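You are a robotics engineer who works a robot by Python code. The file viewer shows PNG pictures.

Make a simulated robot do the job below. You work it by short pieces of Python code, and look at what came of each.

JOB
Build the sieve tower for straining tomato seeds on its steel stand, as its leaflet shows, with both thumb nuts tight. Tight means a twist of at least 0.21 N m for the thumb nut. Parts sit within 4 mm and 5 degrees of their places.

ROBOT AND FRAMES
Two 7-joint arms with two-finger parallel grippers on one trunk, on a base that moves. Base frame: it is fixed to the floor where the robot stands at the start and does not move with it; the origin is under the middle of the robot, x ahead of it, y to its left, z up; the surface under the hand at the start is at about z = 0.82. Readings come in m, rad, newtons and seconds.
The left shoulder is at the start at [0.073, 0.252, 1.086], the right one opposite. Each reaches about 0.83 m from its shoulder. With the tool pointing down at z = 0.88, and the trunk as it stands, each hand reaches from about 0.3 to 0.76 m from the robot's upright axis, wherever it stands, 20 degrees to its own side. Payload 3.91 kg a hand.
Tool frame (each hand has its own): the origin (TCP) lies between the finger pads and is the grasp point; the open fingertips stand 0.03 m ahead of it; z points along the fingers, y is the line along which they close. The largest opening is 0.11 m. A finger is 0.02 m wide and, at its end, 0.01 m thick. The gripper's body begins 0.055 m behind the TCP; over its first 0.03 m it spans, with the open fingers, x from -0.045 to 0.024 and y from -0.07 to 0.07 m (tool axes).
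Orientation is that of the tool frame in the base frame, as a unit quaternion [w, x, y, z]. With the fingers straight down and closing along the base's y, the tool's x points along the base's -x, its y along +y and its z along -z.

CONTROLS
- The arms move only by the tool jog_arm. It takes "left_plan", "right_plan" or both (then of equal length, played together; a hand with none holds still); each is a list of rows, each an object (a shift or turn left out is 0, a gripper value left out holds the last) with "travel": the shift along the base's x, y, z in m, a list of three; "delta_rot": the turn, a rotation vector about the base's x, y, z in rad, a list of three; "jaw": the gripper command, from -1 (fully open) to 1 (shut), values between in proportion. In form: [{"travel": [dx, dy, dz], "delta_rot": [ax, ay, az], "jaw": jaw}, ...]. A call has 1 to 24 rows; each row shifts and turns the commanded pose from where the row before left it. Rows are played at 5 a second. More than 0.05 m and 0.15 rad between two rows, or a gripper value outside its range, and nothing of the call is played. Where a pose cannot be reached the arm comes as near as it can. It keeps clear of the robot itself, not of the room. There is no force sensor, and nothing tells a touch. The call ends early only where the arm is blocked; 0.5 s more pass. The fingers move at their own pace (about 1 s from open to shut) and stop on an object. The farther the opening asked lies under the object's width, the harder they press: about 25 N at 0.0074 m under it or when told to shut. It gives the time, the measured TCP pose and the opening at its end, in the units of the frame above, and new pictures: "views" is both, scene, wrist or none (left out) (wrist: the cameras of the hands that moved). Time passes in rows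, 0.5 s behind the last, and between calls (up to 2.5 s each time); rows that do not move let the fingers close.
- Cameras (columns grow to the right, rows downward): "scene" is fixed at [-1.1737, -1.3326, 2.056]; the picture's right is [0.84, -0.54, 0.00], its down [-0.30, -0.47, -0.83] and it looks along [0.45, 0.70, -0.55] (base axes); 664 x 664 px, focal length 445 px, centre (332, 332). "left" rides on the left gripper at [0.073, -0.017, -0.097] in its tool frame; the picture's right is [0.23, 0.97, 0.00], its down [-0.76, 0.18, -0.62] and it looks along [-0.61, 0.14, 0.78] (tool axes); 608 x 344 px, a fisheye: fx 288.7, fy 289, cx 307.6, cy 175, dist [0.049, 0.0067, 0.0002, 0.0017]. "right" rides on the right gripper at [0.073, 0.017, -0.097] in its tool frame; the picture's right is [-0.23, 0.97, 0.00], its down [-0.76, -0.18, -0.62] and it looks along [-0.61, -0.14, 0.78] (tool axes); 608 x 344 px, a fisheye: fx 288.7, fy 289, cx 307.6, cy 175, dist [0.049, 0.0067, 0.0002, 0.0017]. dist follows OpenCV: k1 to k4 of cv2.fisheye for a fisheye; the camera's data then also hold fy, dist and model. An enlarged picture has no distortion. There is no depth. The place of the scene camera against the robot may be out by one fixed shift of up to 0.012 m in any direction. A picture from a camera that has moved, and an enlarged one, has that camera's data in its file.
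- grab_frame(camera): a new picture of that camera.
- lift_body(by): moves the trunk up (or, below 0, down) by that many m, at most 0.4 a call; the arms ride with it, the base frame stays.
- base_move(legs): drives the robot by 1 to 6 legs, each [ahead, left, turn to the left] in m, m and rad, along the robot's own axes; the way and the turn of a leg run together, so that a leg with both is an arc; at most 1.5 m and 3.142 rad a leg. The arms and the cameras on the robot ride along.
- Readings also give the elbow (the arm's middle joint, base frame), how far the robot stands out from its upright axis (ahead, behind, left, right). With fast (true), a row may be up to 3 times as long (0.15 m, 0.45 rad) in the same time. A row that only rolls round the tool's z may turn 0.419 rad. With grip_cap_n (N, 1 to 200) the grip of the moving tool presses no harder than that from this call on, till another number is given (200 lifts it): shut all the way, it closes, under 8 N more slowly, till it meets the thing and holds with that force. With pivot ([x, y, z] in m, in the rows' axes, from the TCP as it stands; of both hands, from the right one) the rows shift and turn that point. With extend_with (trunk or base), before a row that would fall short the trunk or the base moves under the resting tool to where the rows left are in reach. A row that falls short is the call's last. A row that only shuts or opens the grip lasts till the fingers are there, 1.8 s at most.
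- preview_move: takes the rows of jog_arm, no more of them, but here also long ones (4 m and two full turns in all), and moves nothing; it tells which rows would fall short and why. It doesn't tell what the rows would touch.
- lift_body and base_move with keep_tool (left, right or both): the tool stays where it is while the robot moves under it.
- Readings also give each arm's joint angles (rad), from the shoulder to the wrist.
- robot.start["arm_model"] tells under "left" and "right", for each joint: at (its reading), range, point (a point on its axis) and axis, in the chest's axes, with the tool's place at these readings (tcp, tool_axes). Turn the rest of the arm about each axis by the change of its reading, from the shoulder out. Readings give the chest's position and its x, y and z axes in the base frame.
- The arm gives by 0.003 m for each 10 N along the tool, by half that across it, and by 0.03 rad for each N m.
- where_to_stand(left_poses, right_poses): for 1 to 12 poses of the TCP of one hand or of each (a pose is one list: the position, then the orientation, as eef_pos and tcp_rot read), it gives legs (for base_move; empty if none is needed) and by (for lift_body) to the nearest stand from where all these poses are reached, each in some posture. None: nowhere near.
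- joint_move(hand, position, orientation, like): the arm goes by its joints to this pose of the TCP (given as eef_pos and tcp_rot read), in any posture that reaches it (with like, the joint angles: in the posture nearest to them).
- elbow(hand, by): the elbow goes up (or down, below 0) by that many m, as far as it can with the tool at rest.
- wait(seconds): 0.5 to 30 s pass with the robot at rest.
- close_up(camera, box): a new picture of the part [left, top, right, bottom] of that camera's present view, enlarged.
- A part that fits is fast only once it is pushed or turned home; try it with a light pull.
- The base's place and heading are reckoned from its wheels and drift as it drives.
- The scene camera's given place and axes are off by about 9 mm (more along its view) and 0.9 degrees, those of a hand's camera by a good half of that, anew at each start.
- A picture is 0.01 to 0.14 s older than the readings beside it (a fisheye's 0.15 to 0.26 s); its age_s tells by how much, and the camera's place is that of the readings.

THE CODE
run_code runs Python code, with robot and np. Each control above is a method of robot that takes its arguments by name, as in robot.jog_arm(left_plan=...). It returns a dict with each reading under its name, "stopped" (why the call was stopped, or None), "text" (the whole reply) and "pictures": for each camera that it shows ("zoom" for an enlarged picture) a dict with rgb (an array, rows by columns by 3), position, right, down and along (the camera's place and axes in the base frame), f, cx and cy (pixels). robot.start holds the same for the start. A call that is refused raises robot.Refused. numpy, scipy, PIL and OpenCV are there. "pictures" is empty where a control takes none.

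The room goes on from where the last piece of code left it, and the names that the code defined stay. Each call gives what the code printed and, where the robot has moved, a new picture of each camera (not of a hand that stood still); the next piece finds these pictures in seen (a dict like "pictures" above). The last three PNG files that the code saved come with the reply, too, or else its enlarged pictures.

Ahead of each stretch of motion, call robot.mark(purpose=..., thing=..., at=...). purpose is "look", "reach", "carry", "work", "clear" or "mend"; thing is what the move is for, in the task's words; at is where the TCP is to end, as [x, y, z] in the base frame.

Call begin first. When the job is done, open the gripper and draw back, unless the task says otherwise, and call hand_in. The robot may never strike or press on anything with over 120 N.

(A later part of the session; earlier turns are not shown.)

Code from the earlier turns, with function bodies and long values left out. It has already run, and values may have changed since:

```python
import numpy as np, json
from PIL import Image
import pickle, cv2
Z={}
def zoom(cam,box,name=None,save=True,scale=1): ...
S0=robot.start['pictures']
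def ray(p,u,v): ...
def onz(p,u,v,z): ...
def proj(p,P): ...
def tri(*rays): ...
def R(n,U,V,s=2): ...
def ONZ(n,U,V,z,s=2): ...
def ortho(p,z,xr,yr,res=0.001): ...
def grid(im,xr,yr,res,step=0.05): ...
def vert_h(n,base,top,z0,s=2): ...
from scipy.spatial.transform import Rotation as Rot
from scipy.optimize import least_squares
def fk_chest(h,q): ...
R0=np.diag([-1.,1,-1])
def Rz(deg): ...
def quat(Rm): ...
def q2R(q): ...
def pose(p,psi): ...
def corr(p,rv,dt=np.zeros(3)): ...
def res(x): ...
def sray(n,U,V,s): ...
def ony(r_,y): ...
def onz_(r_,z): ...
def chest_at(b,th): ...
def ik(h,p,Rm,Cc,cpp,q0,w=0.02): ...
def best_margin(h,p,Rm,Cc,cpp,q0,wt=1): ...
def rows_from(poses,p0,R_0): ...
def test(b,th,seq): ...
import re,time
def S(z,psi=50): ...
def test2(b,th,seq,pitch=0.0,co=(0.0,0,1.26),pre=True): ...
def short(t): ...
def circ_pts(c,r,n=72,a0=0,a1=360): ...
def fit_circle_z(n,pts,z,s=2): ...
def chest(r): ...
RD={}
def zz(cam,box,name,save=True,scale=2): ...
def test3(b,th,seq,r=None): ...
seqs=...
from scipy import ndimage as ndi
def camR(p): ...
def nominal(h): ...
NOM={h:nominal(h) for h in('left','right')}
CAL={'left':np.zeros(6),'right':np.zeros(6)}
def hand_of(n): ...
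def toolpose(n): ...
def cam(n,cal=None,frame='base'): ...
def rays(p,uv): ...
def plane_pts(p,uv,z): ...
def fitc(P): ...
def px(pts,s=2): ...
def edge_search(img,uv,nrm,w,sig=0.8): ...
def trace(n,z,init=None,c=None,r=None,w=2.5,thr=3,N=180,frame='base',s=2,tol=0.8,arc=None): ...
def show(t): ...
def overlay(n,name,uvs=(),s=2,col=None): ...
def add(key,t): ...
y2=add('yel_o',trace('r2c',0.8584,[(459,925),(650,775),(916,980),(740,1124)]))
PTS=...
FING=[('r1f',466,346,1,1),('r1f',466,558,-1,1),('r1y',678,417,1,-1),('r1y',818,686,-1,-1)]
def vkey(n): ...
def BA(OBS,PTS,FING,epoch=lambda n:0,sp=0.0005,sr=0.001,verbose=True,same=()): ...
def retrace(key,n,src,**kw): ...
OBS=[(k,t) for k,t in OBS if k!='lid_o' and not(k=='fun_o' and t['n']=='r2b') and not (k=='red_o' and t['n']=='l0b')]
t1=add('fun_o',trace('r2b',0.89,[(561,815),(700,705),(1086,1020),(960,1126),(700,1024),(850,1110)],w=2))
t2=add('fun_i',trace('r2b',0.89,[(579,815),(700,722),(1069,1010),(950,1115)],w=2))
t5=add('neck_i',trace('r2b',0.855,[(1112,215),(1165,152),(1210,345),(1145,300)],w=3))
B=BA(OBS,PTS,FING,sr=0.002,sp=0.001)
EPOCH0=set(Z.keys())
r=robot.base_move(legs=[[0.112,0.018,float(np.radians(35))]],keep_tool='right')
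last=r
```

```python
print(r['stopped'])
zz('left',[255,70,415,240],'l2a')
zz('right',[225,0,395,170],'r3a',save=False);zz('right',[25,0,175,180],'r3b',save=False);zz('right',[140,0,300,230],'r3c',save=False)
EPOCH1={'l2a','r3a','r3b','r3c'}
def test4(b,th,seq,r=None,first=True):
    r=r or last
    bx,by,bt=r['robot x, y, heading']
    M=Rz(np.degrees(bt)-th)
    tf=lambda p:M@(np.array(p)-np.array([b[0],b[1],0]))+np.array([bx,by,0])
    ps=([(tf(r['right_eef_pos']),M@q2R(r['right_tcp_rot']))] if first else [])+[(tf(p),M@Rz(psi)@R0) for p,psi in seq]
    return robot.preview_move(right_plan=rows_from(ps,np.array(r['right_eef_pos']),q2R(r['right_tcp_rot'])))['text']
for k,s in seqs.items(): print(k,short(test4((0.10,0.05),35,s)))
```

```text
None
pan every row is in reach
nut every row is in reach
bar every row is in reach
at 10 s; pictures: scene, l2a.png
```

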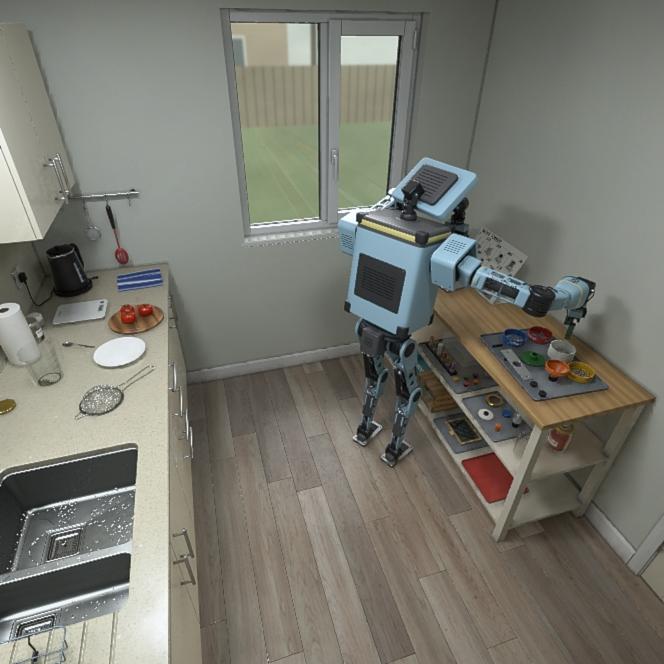

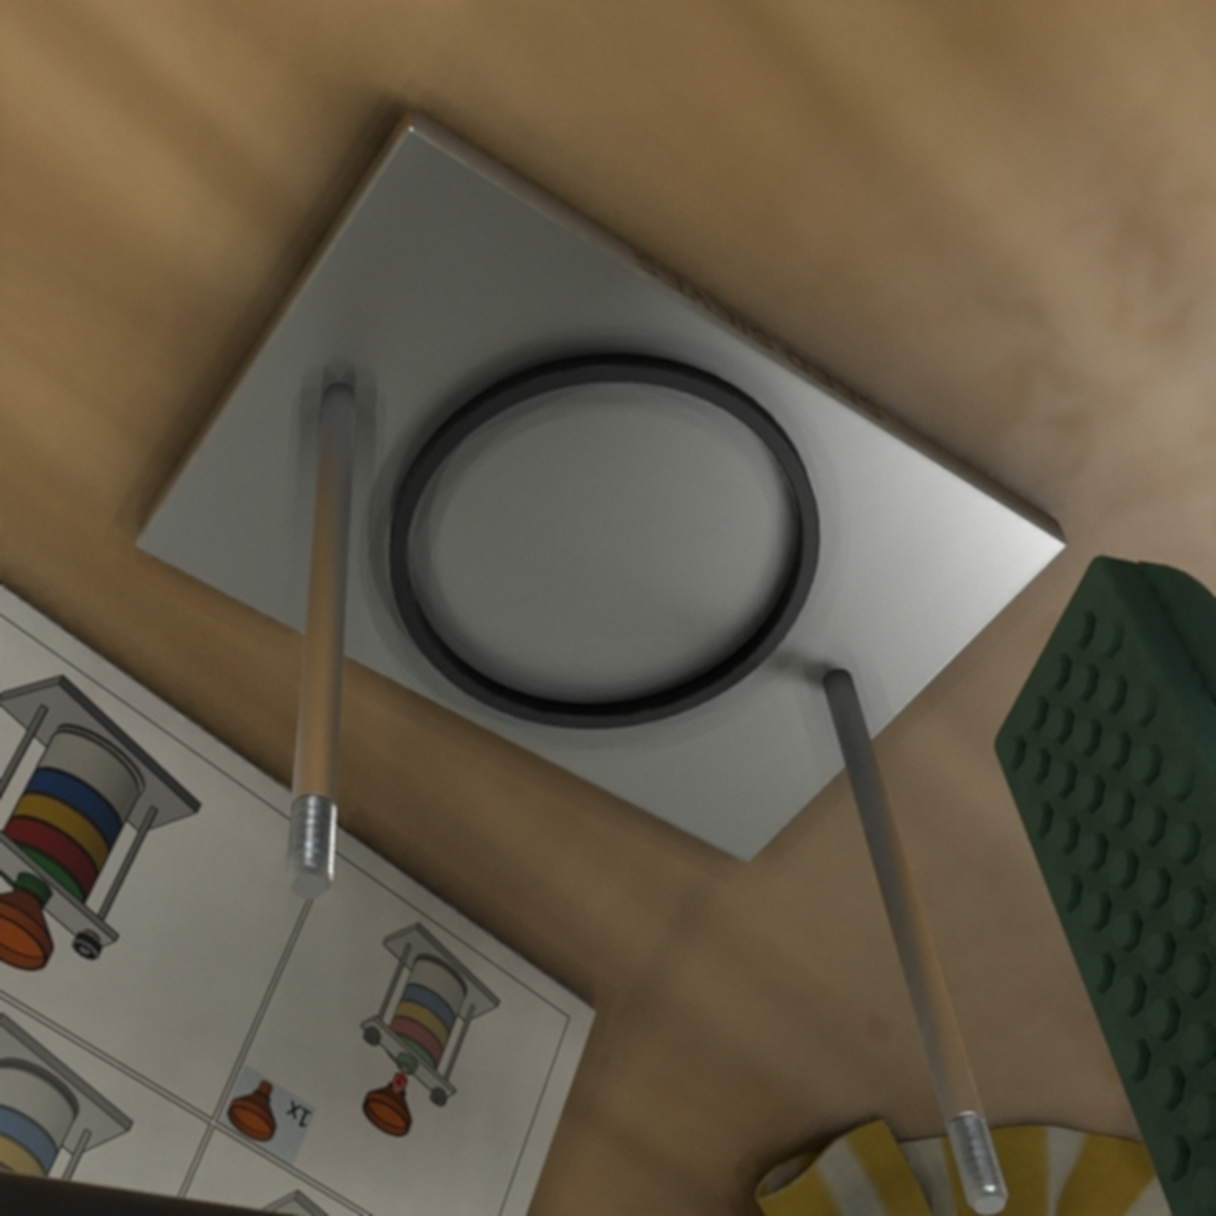

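```python
robot.mark(purpose='mend',thing='stance for the pan (the step was cut short)',at=[0.54,-0.535,0.99])
r=robot.elbow(hand='right',by=-0.09);print(r['right_joint angles'],r['right_elbow'],r['right_eef_pos']);last=r
def leg_to(r,b,th):
    bx,by,bt=r['robot x, y, heading'];d=np.radians(th)-bt
    v=Rz(-np.degrees(bt+d/2))@np.array([b[0]-bx,b[1]-by,0])*(d/2)/np.sin(d/2)
    return [float(v[0]),float(v[1]),float(d)]
robot.mark(purpose='reach',thing='pan (stance from which tray and stand are in reach)',at=[0.54,-0.535,0.99])
r=robot.base_move(legs=[leg_to(last,(0.10,0.05),35)],keep_tool='right');print(r['text']);last=r
```

```text
[0.326, 1.108, 0.159, 1.379, 1.038, -1.81, 0.955] [0.2389, -0.5053, 1.1213] [0.5415, -0.5346, 0.9892]
t: 15.5
left_eef_pos: [0.4693, 0.2833, 1.152]
left_tcp_rot: [0.001, -0.291, 0.957, 0.0]
left_grip_width: 0.11
left_joint angles: [1.906, 0.178, -1.574, 1.51, -1.377, 1.614, -1.805]
left_elbow: [0.2239, 0.4704, 1.32]
right_eef_pos: [0.5322, -0.5423, 0.9892]
right_tcp_rot: [0.001, 0.47, 0.883, -0.001]
right_grip_width: 0.1099
right_joint angles: [-0.56, 0.707, 1.379, 1.625, 0.908, -1.979, 0.684]
right_elbow: [0.2617, -0.4336, 1.0737]
trunk travel left (down, up): [-0.511, 0.003]
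robot x, y, heading: [0.1071, 0.048, 0.59]
stands out: [0.477, 0.28, 0.339, 0.782]
chest position: [0.0935, 0.0428, 1.2601]
chest axes: [[0.8226, 0.5523, -0.1354], [-0.5574, 0.8303, 0.0003], [0.1126, 0.0753, 0.9908]]
at 16 s; pictures: scene, right, left
```

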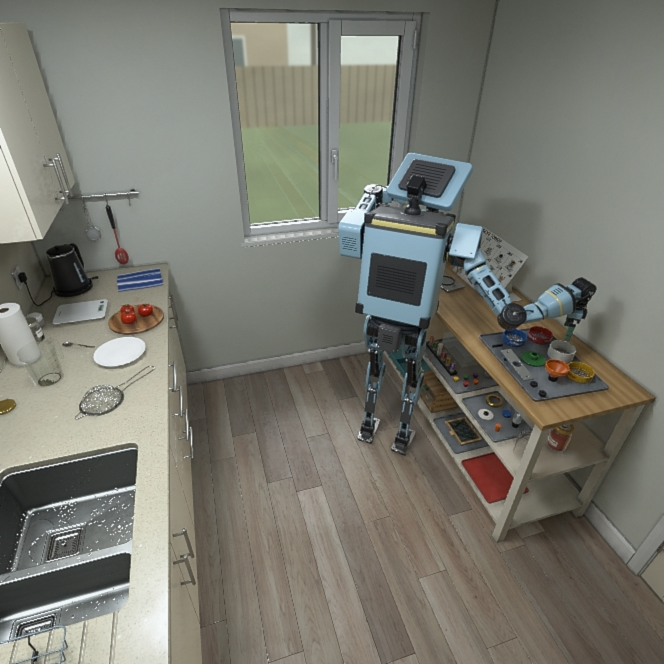

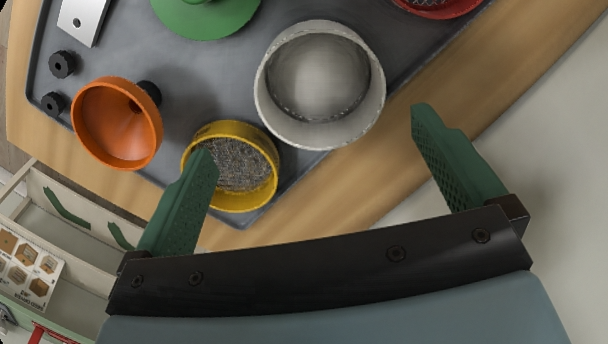

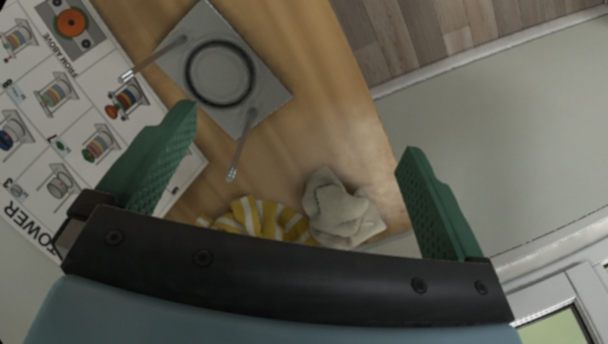

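```python
zz('right',[235,0,405,170],'r4a',save=False);zz('right',[25,0,175,180],'r4b',save=False);zz('right',[140,0,300,230],'r4c',save=False)
zz('left',[110,0,300,190],'l3a')
p=zz('left',[0,0,200,250],'l3leaf',save=False)
Image.fromarray(p['rgb']).rotate(125,Image.BICUBIC,expand=True).resize((1400,1400),Image.LANCZOS).save('leaf4.png')
zz('scene',[425,250,485,310],'s4')
```

```text
at 16 s; pictures: l3a.png, leaf4.png, s4.png
```

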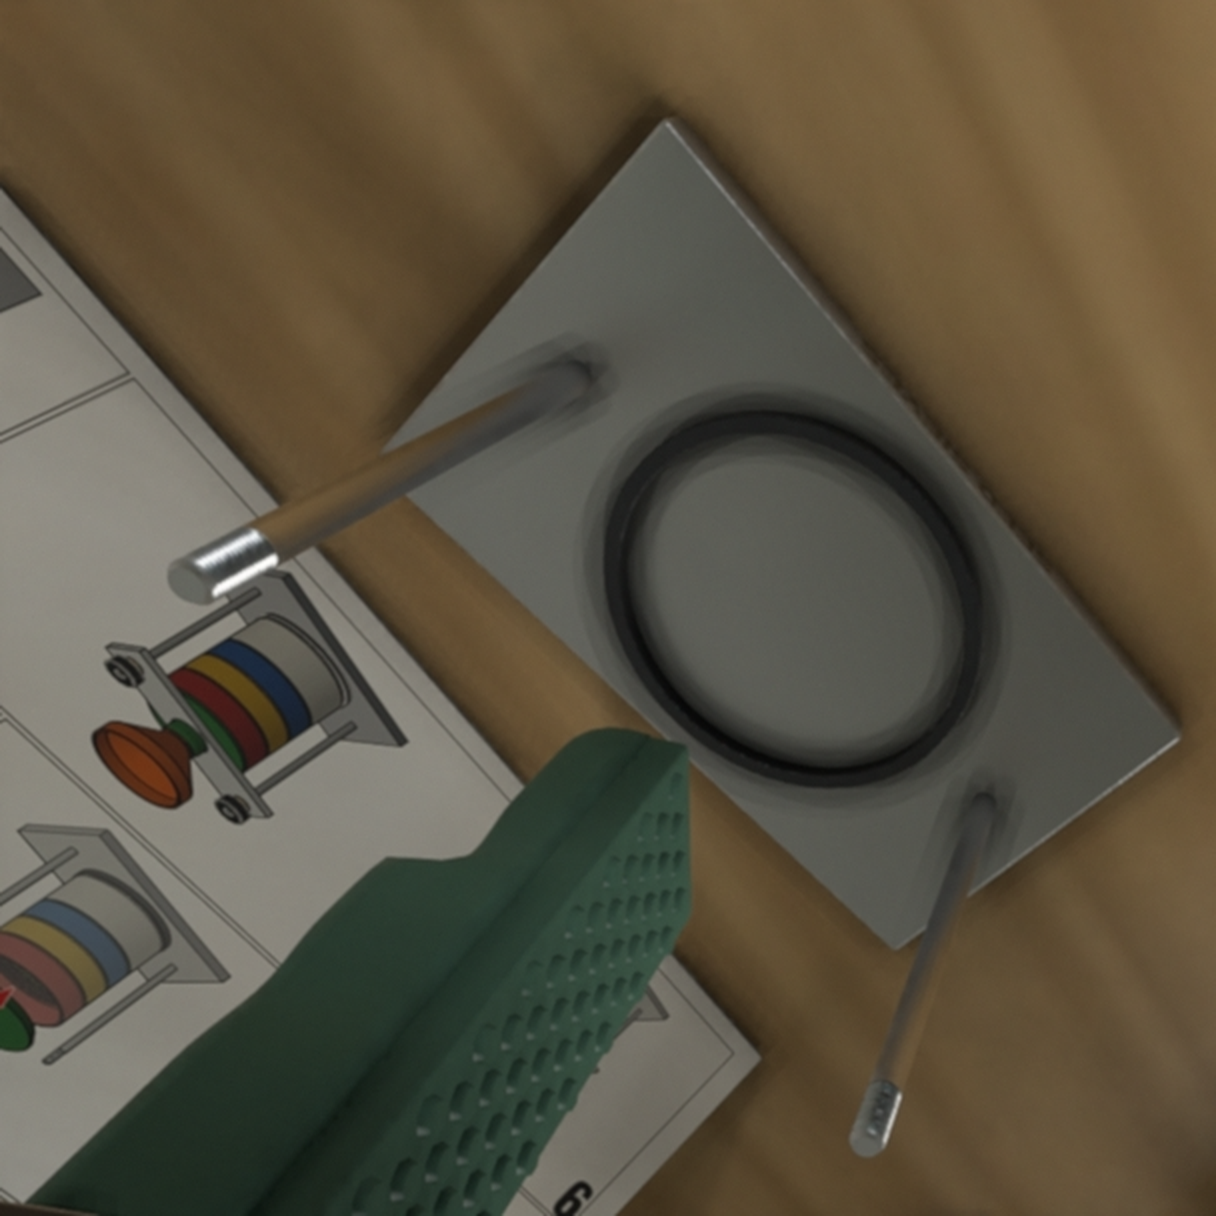

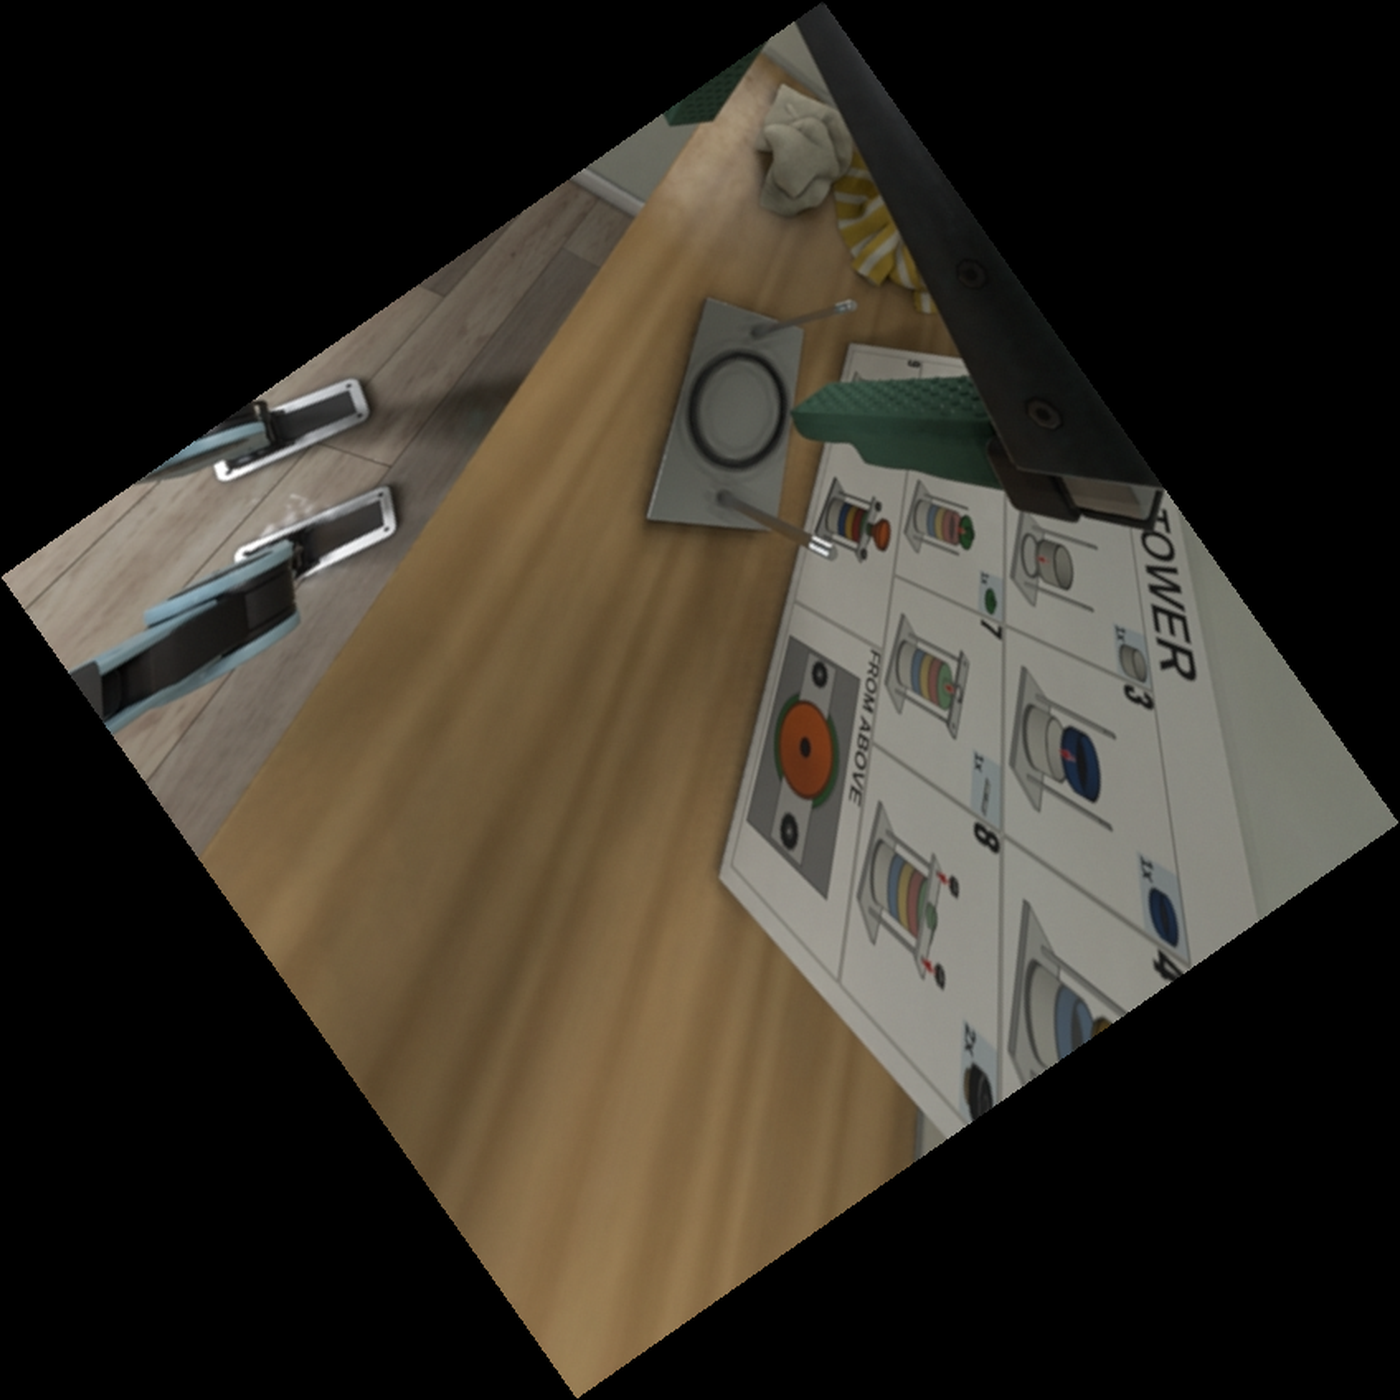

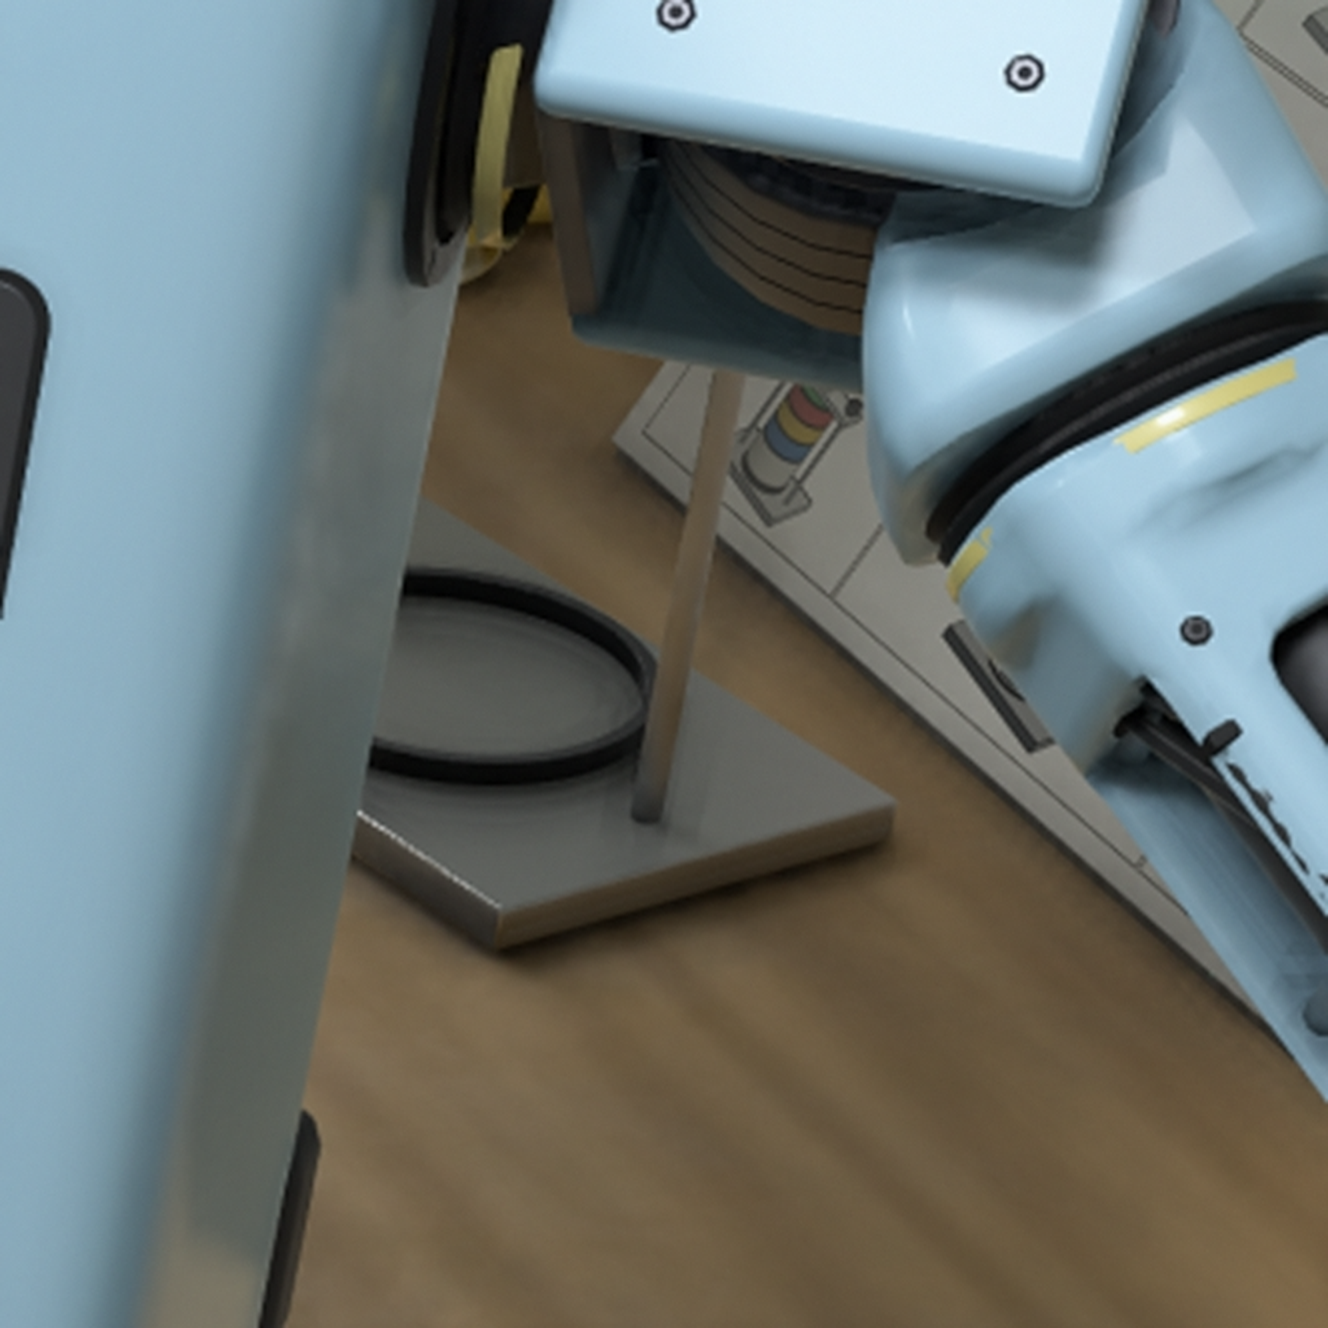

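```python
def ep(n): return 1 if n in EPOCH0 else 2 if n in EPOCH1 else 0
def coarse(n,c,r,rng_=0.012,step=0.001,frame='base',r2=None):
    p=cam(n,frame=frame);img=p['rgb'].astype(float)
    g=np.sqrt(sum(ndi.gaussian_gradient_magnitude(img[...,k],1.2)**2 for k in range(3)));g=np.minimum(g,12)
    best=(-1,0,0)
    base=circ_pts(c,r,90) if r2 is None else np.r_[circ_pts(c,r,90),circ_pts(c,r2,90)]
    for st_,rg,(x0,y0) in((step,rng_,(0,0)),(step/4,step,(None,None))):
        if x0 is None: x0,y0=best[1:]
        for dx in np.arange(-rg,rg+1e-9,st_)+x0:
            for dy in np.arange(-rg,rg+1e-9,st_)+y0:
                uv=proj(p,base+[dx,dy,0]);s=ndi.map_coordinates(g,[uv[:,1],uv[:,0]],order=1).sum()
                if s>best[0]: best=(s,dx,dy)
    return np.array([c[0]+best[1],c[1]+best[2]])
def auto(key,n,c=None,rng_=0.012,both=True,**kw):
    c=B['circ'][key+'_o'] if c is None else c
    cc=coarse(n,c[:3],c[3],rng_,r2=c[3]-0.003)
    out=[add(key+'_o',trace(n,c[2],c=cc,r=c[3],w=2,**kw))]
    if both: out.append(add(key+'_i',trace(n,c[2],c=cc,r=c[3]-0.003,w=2,**kw)))
    return out
for v in('3','4'):
    auto('pan','r%sa'%v);auto('fun','r%sb'%v);auto('yel','r%sc'%v,both=False)
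PTS+=[('A','l0a',270,247),('B','l0a',906,453),('C','l0a',60,612),('rn','l0a',395,937),('rf','l0a',1012,1088),
('A','l2a',412,128),('B','l2a',1066,544),('C','l2a',136,545),('D','l2a',750,861),('rn','l2a',311,880),('rf','l2a',987,1196),
('A','l3a',668,123),('B','l3a',1180,738),('D','l3a',897,949),('rn','l3a',191,583),('rf','l3a',868,1138)]
FING+=[('l0a',414,421,1,1),('l0a',316,594,-1,1),('l3a',688,746,1,-1),('l3a',691,912,-1,-1)]
import inspect
_ls=least_squares
def least_squares(f,x0,**kw):
    if len(x0)>20: kw.update(loss='linear',max_nfev=30,method='lm');kw.pop('x_scale',None)
    return _ls(f,x0,**kw)
B=BA(OBS,PTS,FING,epoch=ep,sr=0.0015,sp=0.0007,same=[('red_o','blu_o',(2,3),1e-4),('yel_o','blu_o',(2,3),1e-4),('pan_o','pan_i',(0,1,2),1e-4),('fun_o','fun_i',(0,1,2),1e-4)])
```

```text
r3a [ 0.5456 -0.5472  0.8764] 0.05188 rms 0.17 177
r3a [ 0.5456 -0.5476  0.8764] 0.04925 rms 0.28 133
r3b [ 0.3835 -0.6252  0.8946] 0.04431 rms 0.27 173
r3b [ 0.3834 -0.6252  0.8946] 0.04145 rms 0.33 170
r3c [ 0.4936 -0.6697  0.8588] 0.05175 rms 0.18 149
r4a [ 0.5448 -0.5473  0.8764] 0.0519 rms 0.18 165
r4a [ 0.5449 -0.5477  0.8764] 0.04925 rms 0.30 114
r4b [ 0.3823 -0.6249  0.8946] 0.04435 rms 0.26 179
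r4b [ 0.3823 -0.6248  0.8946] 0.04153 rms 0.34 173
r4c [ 0.4923 -0.6697  0.8588] 0.05176 rms 0.22 153
right [-0.0036  0.0027  0.003   0.0055  0.0008 -0.003 ] sd [0.0008 0.0008 0.002  0.0005 0.0003 0.0009]
left [ 0.0003  0.0009 -0.0036  0.0022  0.0015  0.0011] sd [0.0017 0.0034 0.0018 0.0007 0.0004 0.001 ]
fing [0.0096 0.0552 0.0301] ep [-0.0004  0.0003 -0.0044  0.0002  0.0005 -0.0021]
left [ 0.3593 -0.0272  1.2501] [ 0.      0.0004 -0.     -0.     -0.0002  0.0006]
left [0.4008 0.0736 1.25  ] [-0.0004  0.0001 -0.0001 -0.0003 -0.0004 -0.0004]
left [0.418  0.228  1.2504] [ 0.0006 -0.0002 -0.0002  0.0002  0.0002 -0.0003]
right [ 0.2686 -0.4483  1.2026] [ 0.0018  0.0006 -0.0004 -0.0005  0.0007  0.0001]
right [ 0.2689 -0.4481  1.2017] [ 0.0004  0.001   0.0007 -0.0003 -0.0002 -0.0002]
right [ 0.5065 -0.4727  1.0853] [-0.0017  0.      0.0009 -0.0002 -0.0002  0.0005]
right [ 0.5122 -0.4669  1.0854] [-0.0016  0.001  -0.0011  0.0003  0.0004  0.0005]
right [ 0.5125 -0.467   1.087 ] [ 0.0009 -0.0006 -0.0003  0.0008 -0.0002 -0.0008]
blu_o [ 0.4674 -0.356   0.8577  0.0526] sd [0.0008 0.0009 0.0012 0.0001]
fun_i [ 0.3798 -0.6265  0.8938  0.0422] sd [0.0008 0.0009 0.0011 0.0001]
fun_o [ 0.3798 -0.6266  0.8937  0.0451] sd [0.0008 0.0009 0.0011 0.0001]
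neck_i [ 0.421  -0.4972  0.854   0.0126] sd [0.0007 0.0009 0.0012 0.    ]
pan_i [ 0.5448 -0.5479  0.8757  0.0498] sd [0.0007 0.0009 0.0011 0.0001]
pan_o [ 0.5449 -0.5478  0.8755  0.0527] sd [0.0007 0.0009 0.0011 0.0001]
red_o [ 0.587  -0.4078  0.8577  0.0527] sd [0.0008 0.0009 0.0012 0.0001]
yel_o [ 0.4915 -0.6722  0.8577  0.0526] sd [0.0008 0.001  0.0012 0.0001]
A [0.5347 0.1464 0.833 ]
B [0.5527 0.3422 0.8346]
C [0.6645 0.1347 0.8287]
D [0.6772 0.3297 0.8367]
c1 [ 0.3297 -0.3901  0.8438]
c2 [ 0.3763 -0.407   0.8445]
c3 [ 0.265  -0.5682  0.8276]
c4 [ 0.3114 -0.5854  0.8275]
h+ [ 0.3473 -0.4144  0.8427]
h- [ 0.2939 -0.5612  0.8291]
n1 [ 0.2738 -0.6097  0.8376]
n2 [ 0.2537 -0.6652  0.8375]
rf [0.6138 0.3144 1.0067]
rn [0.6001 0.1608 1.0061]
[('pan_i', 'r0c', 0.35), ('pan_o', 'r0c', 0.34), ('pan_i', 'r2a', 0.57), ('pan_o', 'r2a', 0.32), ('fun_o', 'r0a', 0.23), ('yel_o', 'r1y', 0.3), ('yel_o', 'r2c', 0.28), ('red_o', 'r0c', 0.23), ('blu_o', 'r0b', 0.25), ('pan_o', 'l0b', 0.17), ('blu_o', 'l0b', 0.25), ('pan_o', 'r1c', 0.29), ('pan_i', 'r1c', 0.47), ('red_o', 'r1c', 0.26), ('blu_o', 'r1b', 0.23), ('fun_o', 'r1a', 0.21), ('fun_o', 'r2b', 0.31), ('fun_i', 'r2b', 0.31), ('fun_i', 'r0a', 0.18), ('neck_i', 'r0b', 0.18), ('neck_i', 'r2b', 0.27), ('pan_o', 'r3a', 0.32), ('pan_i', 'r3a', 0.6), ('fun_o', 'r3b', 0.31), ('fun_i', 'r3b', 0.3), ('yel_o', 'r3c', 0.23), ('pan_o', 'r4a', 0.28), ('pan_i', 'r4a', 0.61), ('fun_o', 'r4b', 0.31), ('fun_i', 'r4b', 0.3), ('yel_o', 'r4c', 0.26), ('c1', 'r0b', array([ 0. , -0.2])), ('c1', 'l0b', array([-0.2,  0.3])), ('c2', 'r0b', array([ 0. , -0.3])), ('c2', 'l0b', array([-0.3,  0.6])), ('h+', 'r0b', array([ 0., -0.])), ('h+', 'l0b', array([-0.,  0.])), ('c3', 'r0a', array([-0.4,  0.2])), ('c3', 'r2b', array([ 0.1, -0.4])), ('c4', 'r0a', array([ 0.3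, -0.2])), ('c4', 'r2b', array([-0.1,  0.3])), ('h-', 'r0a', array([ 0.1, -0.1])), ('h-', 'r2b', array([-0. ,  0.1])), ('n1', 'r0a', array([ 0.4, -0.3])), ('n1', 'r2b', array([-0.1,  0.5])), ('n2', 'r0a', array([-0.2,  0.1])), ('n2', 'r2b', array([ 0. , -0.2])), ('A', 'l0a', array([ 0.4, -0.4])), ('B', 'l0a', array([-0. , -0.2])), ('C', 'l0a', array([-0.1,  0.2])), ('rn', 'l0a', array([-0.2,  0.9])), ('rf', 'l0a', array([ 0. , -0.3])), ('A', 'l2a', array([-0.3, -0. ])), ('B', 'l2a', array([0. , 0.3])), ('C', 'l2a', array([ 0.1, -0.1])), ('D', 'l2a', array([-0.1,  0.1])), ('rn', 'l2a', array([-0.1, -0.2])), ('rf', 'l2a', array([ 0.2, -0.2])), ('A', 'l3a', array([-0.3,  0.3])), ('B', 'l3a', array([ 0. , -0.2])), ('D', 'l3a', array([ 0.1, -0.1])), ('rn', 'l3a', array([ 0.4, -0.4])), ('rf', 'l3a', array([-0.4,  0.4])), ('fing', 'r1f', array([-0.5,  1.1])), ('fing', 'r1f', array([-0.1, -0.9])), ('fing', 'r1y', array([-1.5,  1.1])), ('fing', 'r1y', array([ 0.9, -1.2])), ('fing', 'l0a', array([-0.2, -1.5])), ('fing', 'l0a', array([0.5, 0.4])), ('fing', 'l3a', array([ 0.3, -0.4])), ('fing', 'l3a', array([0.2, 2.2]))]
at 16 s; pictures: none, as the robot has not moved
```

```python
CAL['right']=B['right'].copy();CAL['left']=B['left'].copy()
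STC=(B['pts']['rf']+B['pts']['rn'])/2;print(STC)
def left_pose(camp,head,pitch,roll=0):
    # tool z pitched 'pitch' deg below the horizontal, camera underneath
    Rt=Rz(head)@Rot.from_euler('y',-(90-pitch),degrees=True).as_matrix()@R0@Rz(roll)
    return np.array(camp)-Rt@NOM['left'][1],Rt
def simview(pt,Rt):
    p=dict(seen['left'] if 'left' in seen else S0['left']);Rc=Rt@NOM['left'][0]
    p.update(position=pt+Rt@NOM['left'][1],right=Rc[:,0],down=Rc[:,1],along=Rc[:,2])
    im=np.ascontiguousarray(S0['left']['rgb']).copy()
    P=[circ_pts([STC[0],STC[1],z],r_) for z,r_ in((0.835,.052),(0.885,.052),(0.97,.052),(1.065,.045))]+[np.linspace([*B['pts'][k][:2],0.833],[*B['pts'][k][:2],1.006],40) for k in('rf','rn')]+[circ_pts([*B['pts'][k][:2],1.025],0.015,20) for k in('rf','rn')]
    for u,v in proj(p,np.concatenate(P)): cv2.circle(im,(int(u),int(v)),1,(255,0,255),-1)
    return im
ims=[]
for camp,head,pitch,roll in[((0.32,0.30,1.01),-22,38,0),((0.32,0.30,1.01),-20,36,13),((0.31,0.28,1.02),-12,38,13),((0.31,0.28,1.02),-8,40,20)]:
    pt,Rt=left_pose(camp,head,pitch,roll);print(pt,Rt[:,2]);ims.append(simview(pt,Rt))
Image.fromarray(np.concatenate([np.concatenate(ims[:2],1),np.concatenate(ims[2:],1)],0)).save('ov1.png')
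```

```text
[0.607  0.2376 1.0064]
[0.439  0.2704 1.0078] [ 0.7306 -0.2952 -0.6157]
[0.4352 0.2583 1.0137] [ 0.7602 -0.2767 -0.5878]
[0.43   0.2547 1.0194] [ 0.7708 -0.1638 -0.6157]
[0.4297 0.2542 1.0147] [ 0.7586 -0.1066 -0.6428]
at 16 s; pictures: ov1.png
```

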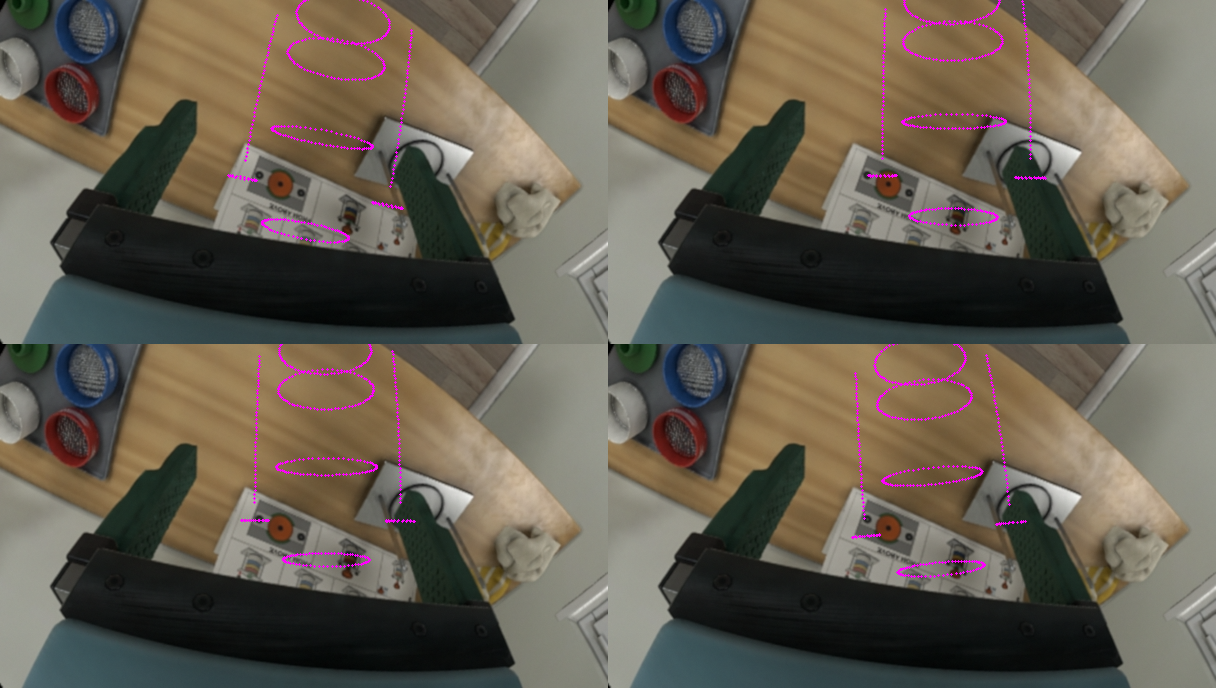

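```python
from scipy.interpolate import CubicSpline, PchipInterpolator
CMD={h:(np.array(last[h+'_eef_pos']),q2R(last[h+'_tcp_rot'])) for h in('left','right')}
JAW={'left':-1.0,'right':-1.0}
def path_rows(h,wps,n=None,vmax=0.042,wmax=0.13,jaw=None,ease=True,nmin=2):
    """wps: list of (pos,R); smooth path through them, eased at both ends"""
    P=np.array([CMD[h][0]]+[np.array(w[0],float) for w in wps]);Rs=[CMD[h][1]]+[w[1] for w in wps]
    ang=np.array([Rot.from_matrix(Rs[i+1]@Rs[i].T).magnitude() for i in range(len(wps))])
    seg=np.maximum(np.maximum(np.linalg.norm(np.diff(P,axis=0),axis=1)/vmax,ang/wmax),1e-3)
    s=np.r_[0,np.cumsum(seg)]
    sp=PchipInterpolator(s,P) if len(wps)>1 else (lambda t:P[0]+(P[1]-P[0])*t/s[-1])
    def at(t):
        i=min(np.searchsorted(s,t,side='right')-1,len(wps)-1);u=(t-s[i])/seg[i]
        return sp(t),Rot.from_rotvec(Rot.from_matrix(Rs[i+1]@Rs[i].T).as_rotvec()*u).as_matrix()@Rs[i]
    # arc-length table
    ts=np.linspace(0,s[-1],400);Q=[at(t) for t in ts]
    L=np.r_[0,np.cumsum([max(np.linalg.norm(Q[i+1][0]-Q[i][0])/vmax,Rot.from_matrix(Q[i+1][1]@Q[i][1].T).magnitude()/wmax,1e-9) for i in range(399)])]
    if n is None: n=max(nmin,int(np.ceil(L[-1]+(1.6 if ease else 0))))
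    v=np.ones(n)
    if ease and n>=3:
        v[0]=0.5;v[-1]=0.3
        if n>=5: v[-2]=0.65
    u=np.cumsum(v)/v.sum()*L[-1]
    poses=[at(t) for t in np.interp(u,L,ts)];poses[-1]=(P[-1],Rs[-1])
    rows=rows_from(poses,*CMD[h])
    if jaw is not None:
        for row in rows: row['jaw']=float(jaw)
    return rows
def apply_rows(h,rows):
    p,Rm=CMD[h]
    for row in rows:
        p=p+np.array(row.get('travel',[0,0,0]));Rm=Rot.from_rotvec(row.get('delta_rot',[0,0,0])).as_matrix()@Rm
        if 'jaw' in row: JAW[h]=row['jaw']
    CMD[h]=(p,Rm)
def yaw_of(Rm): M=Rm@R0.T;return np.degrees(np.arctan2(M[1,0],M[0,0]))
LOG=[]
def report(r,hs=('right',)):
    for h in hs:
        Rm=q2R(r[h+'_tcp_rot'])
        print(h,'t',r['t'],'pos',np.array(r[h+'_eef_pos']),'yaw %.1f'%yaw_of(Rm),'d(mm)',((np.array(r[h+'_eef_pos'])-CMD[h][0])*1000).round(1),'drot(mrad)',(Rot.from_matrix(Rm@CMD[h][1].T).as_rotvec()*1000).round(0),'w',r[h+'_grip_width'],'\n   q',r[h+'_joint angles'],'elbow',r[h+'_elbow'],'chest z',r['chest position'][2],'stopped',r['stopped'])
    extra=[l for l in r['text'].split('\n') if not re.match(r'(t:|left_|right_|trunk|robot x|stands|chest)',l)]
    if extra: print(extra)
def play(right=None,left=None,quiet=False,**kw):
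    global last
    plans={k:v for k,v in(('right',right),('left',left)) if v is not None}
    N=max(len(v) for v in plans.values())
    for h in plans: plans[h]=plans[h]+[{'travel':[0,0,0]}]*(N-len(plans[h]))
    assert N<=24,N
    r=robot.jog_arm(**{h+'_plan':v for h,v in plans.items()},**kw)
    for h in plans: apply_rows(h,plans[h])
    last=r;LOG.append((r['t'],CMD['right'],r))
    if not quiet: report(r,list(plans))
    return r
def D(psi): return Rz(psi)@R0
LP=left_pose((0.30,0.29,1.015),-7,41,11)
Image.fromarray(simview(*LP)).save('ov1.png')
lrows=path_rows('left',[LP]);print(len(lrows))
rrows=path_rows('right',[([0.5449,-0.5478,0.915],D(-55))],n=len(lrows))
print(robot.preview_move(left_plan=lrows,right_plan=rrows)['text'])
```

```text
12
every row is in reach
at 16 s; pictures: scene, ov1.png
```

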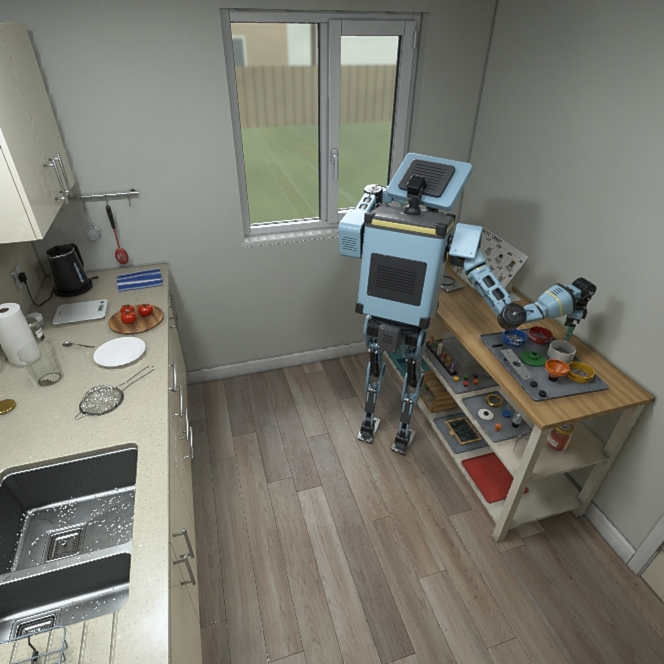

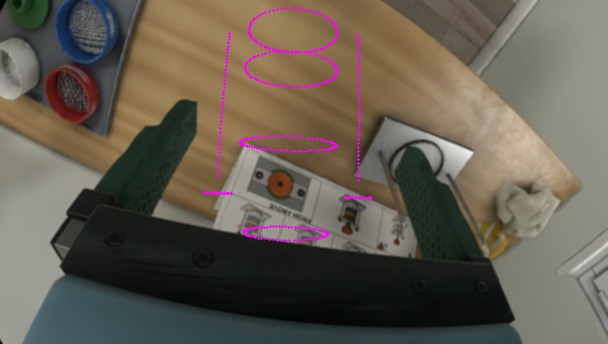

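```python
LP=left_pose((0.30,0.29,1.015),-7,38.5,11)
lrows=path_rows('left',[LP])
rrows=path_rows('right',[([0.5449,-0.5478,0.915],D(-55))],n=len(lrows))
robot.mark(purpose='reach',thing='pan',at=[0.5449,-0.5478,0.915])
r=play(right=rrows,left=lrows)
zz('right',[175,0,455,280],'r5a');zz('left',[180,10,400,230],'l4a')
```

```text
right t 18.2 pos [ 0.5474 -0.5471  0.9147] yaw -55.0 d(mm) [ 2.5  0.7 -0.3] drot(mrad) [-1.  3. -0.] w 0.1099 
   q [-0.663, 0.735, 1.166, 1.471, 1.0, -1.676, 0.705] elbow [0.2565, -0.445, 1.0924] chest z 1.2626 stopped None
left t 18.2 pos [0.4218 0.2764 1.0161] yaw -24.4 d(mm) [-0.2 -1.5  2.8] drot(mrad) [2. 0. 1.] w 0.11 
   q [1.599, 0.555, -1.92, 2.241, -2.82, 0.993, -1.899] elbow [0.1295, 0.5545, 1.2209] chest z 1.2626 stopped None
["left joints allow a turn about the tool's z of: [1.222, -6.109]", "right joints allow a turn about the tool's z of: [2.618, -3.84]"]
at 18 s; pictures: scene, right, left, r5a.png, l4a.png
```

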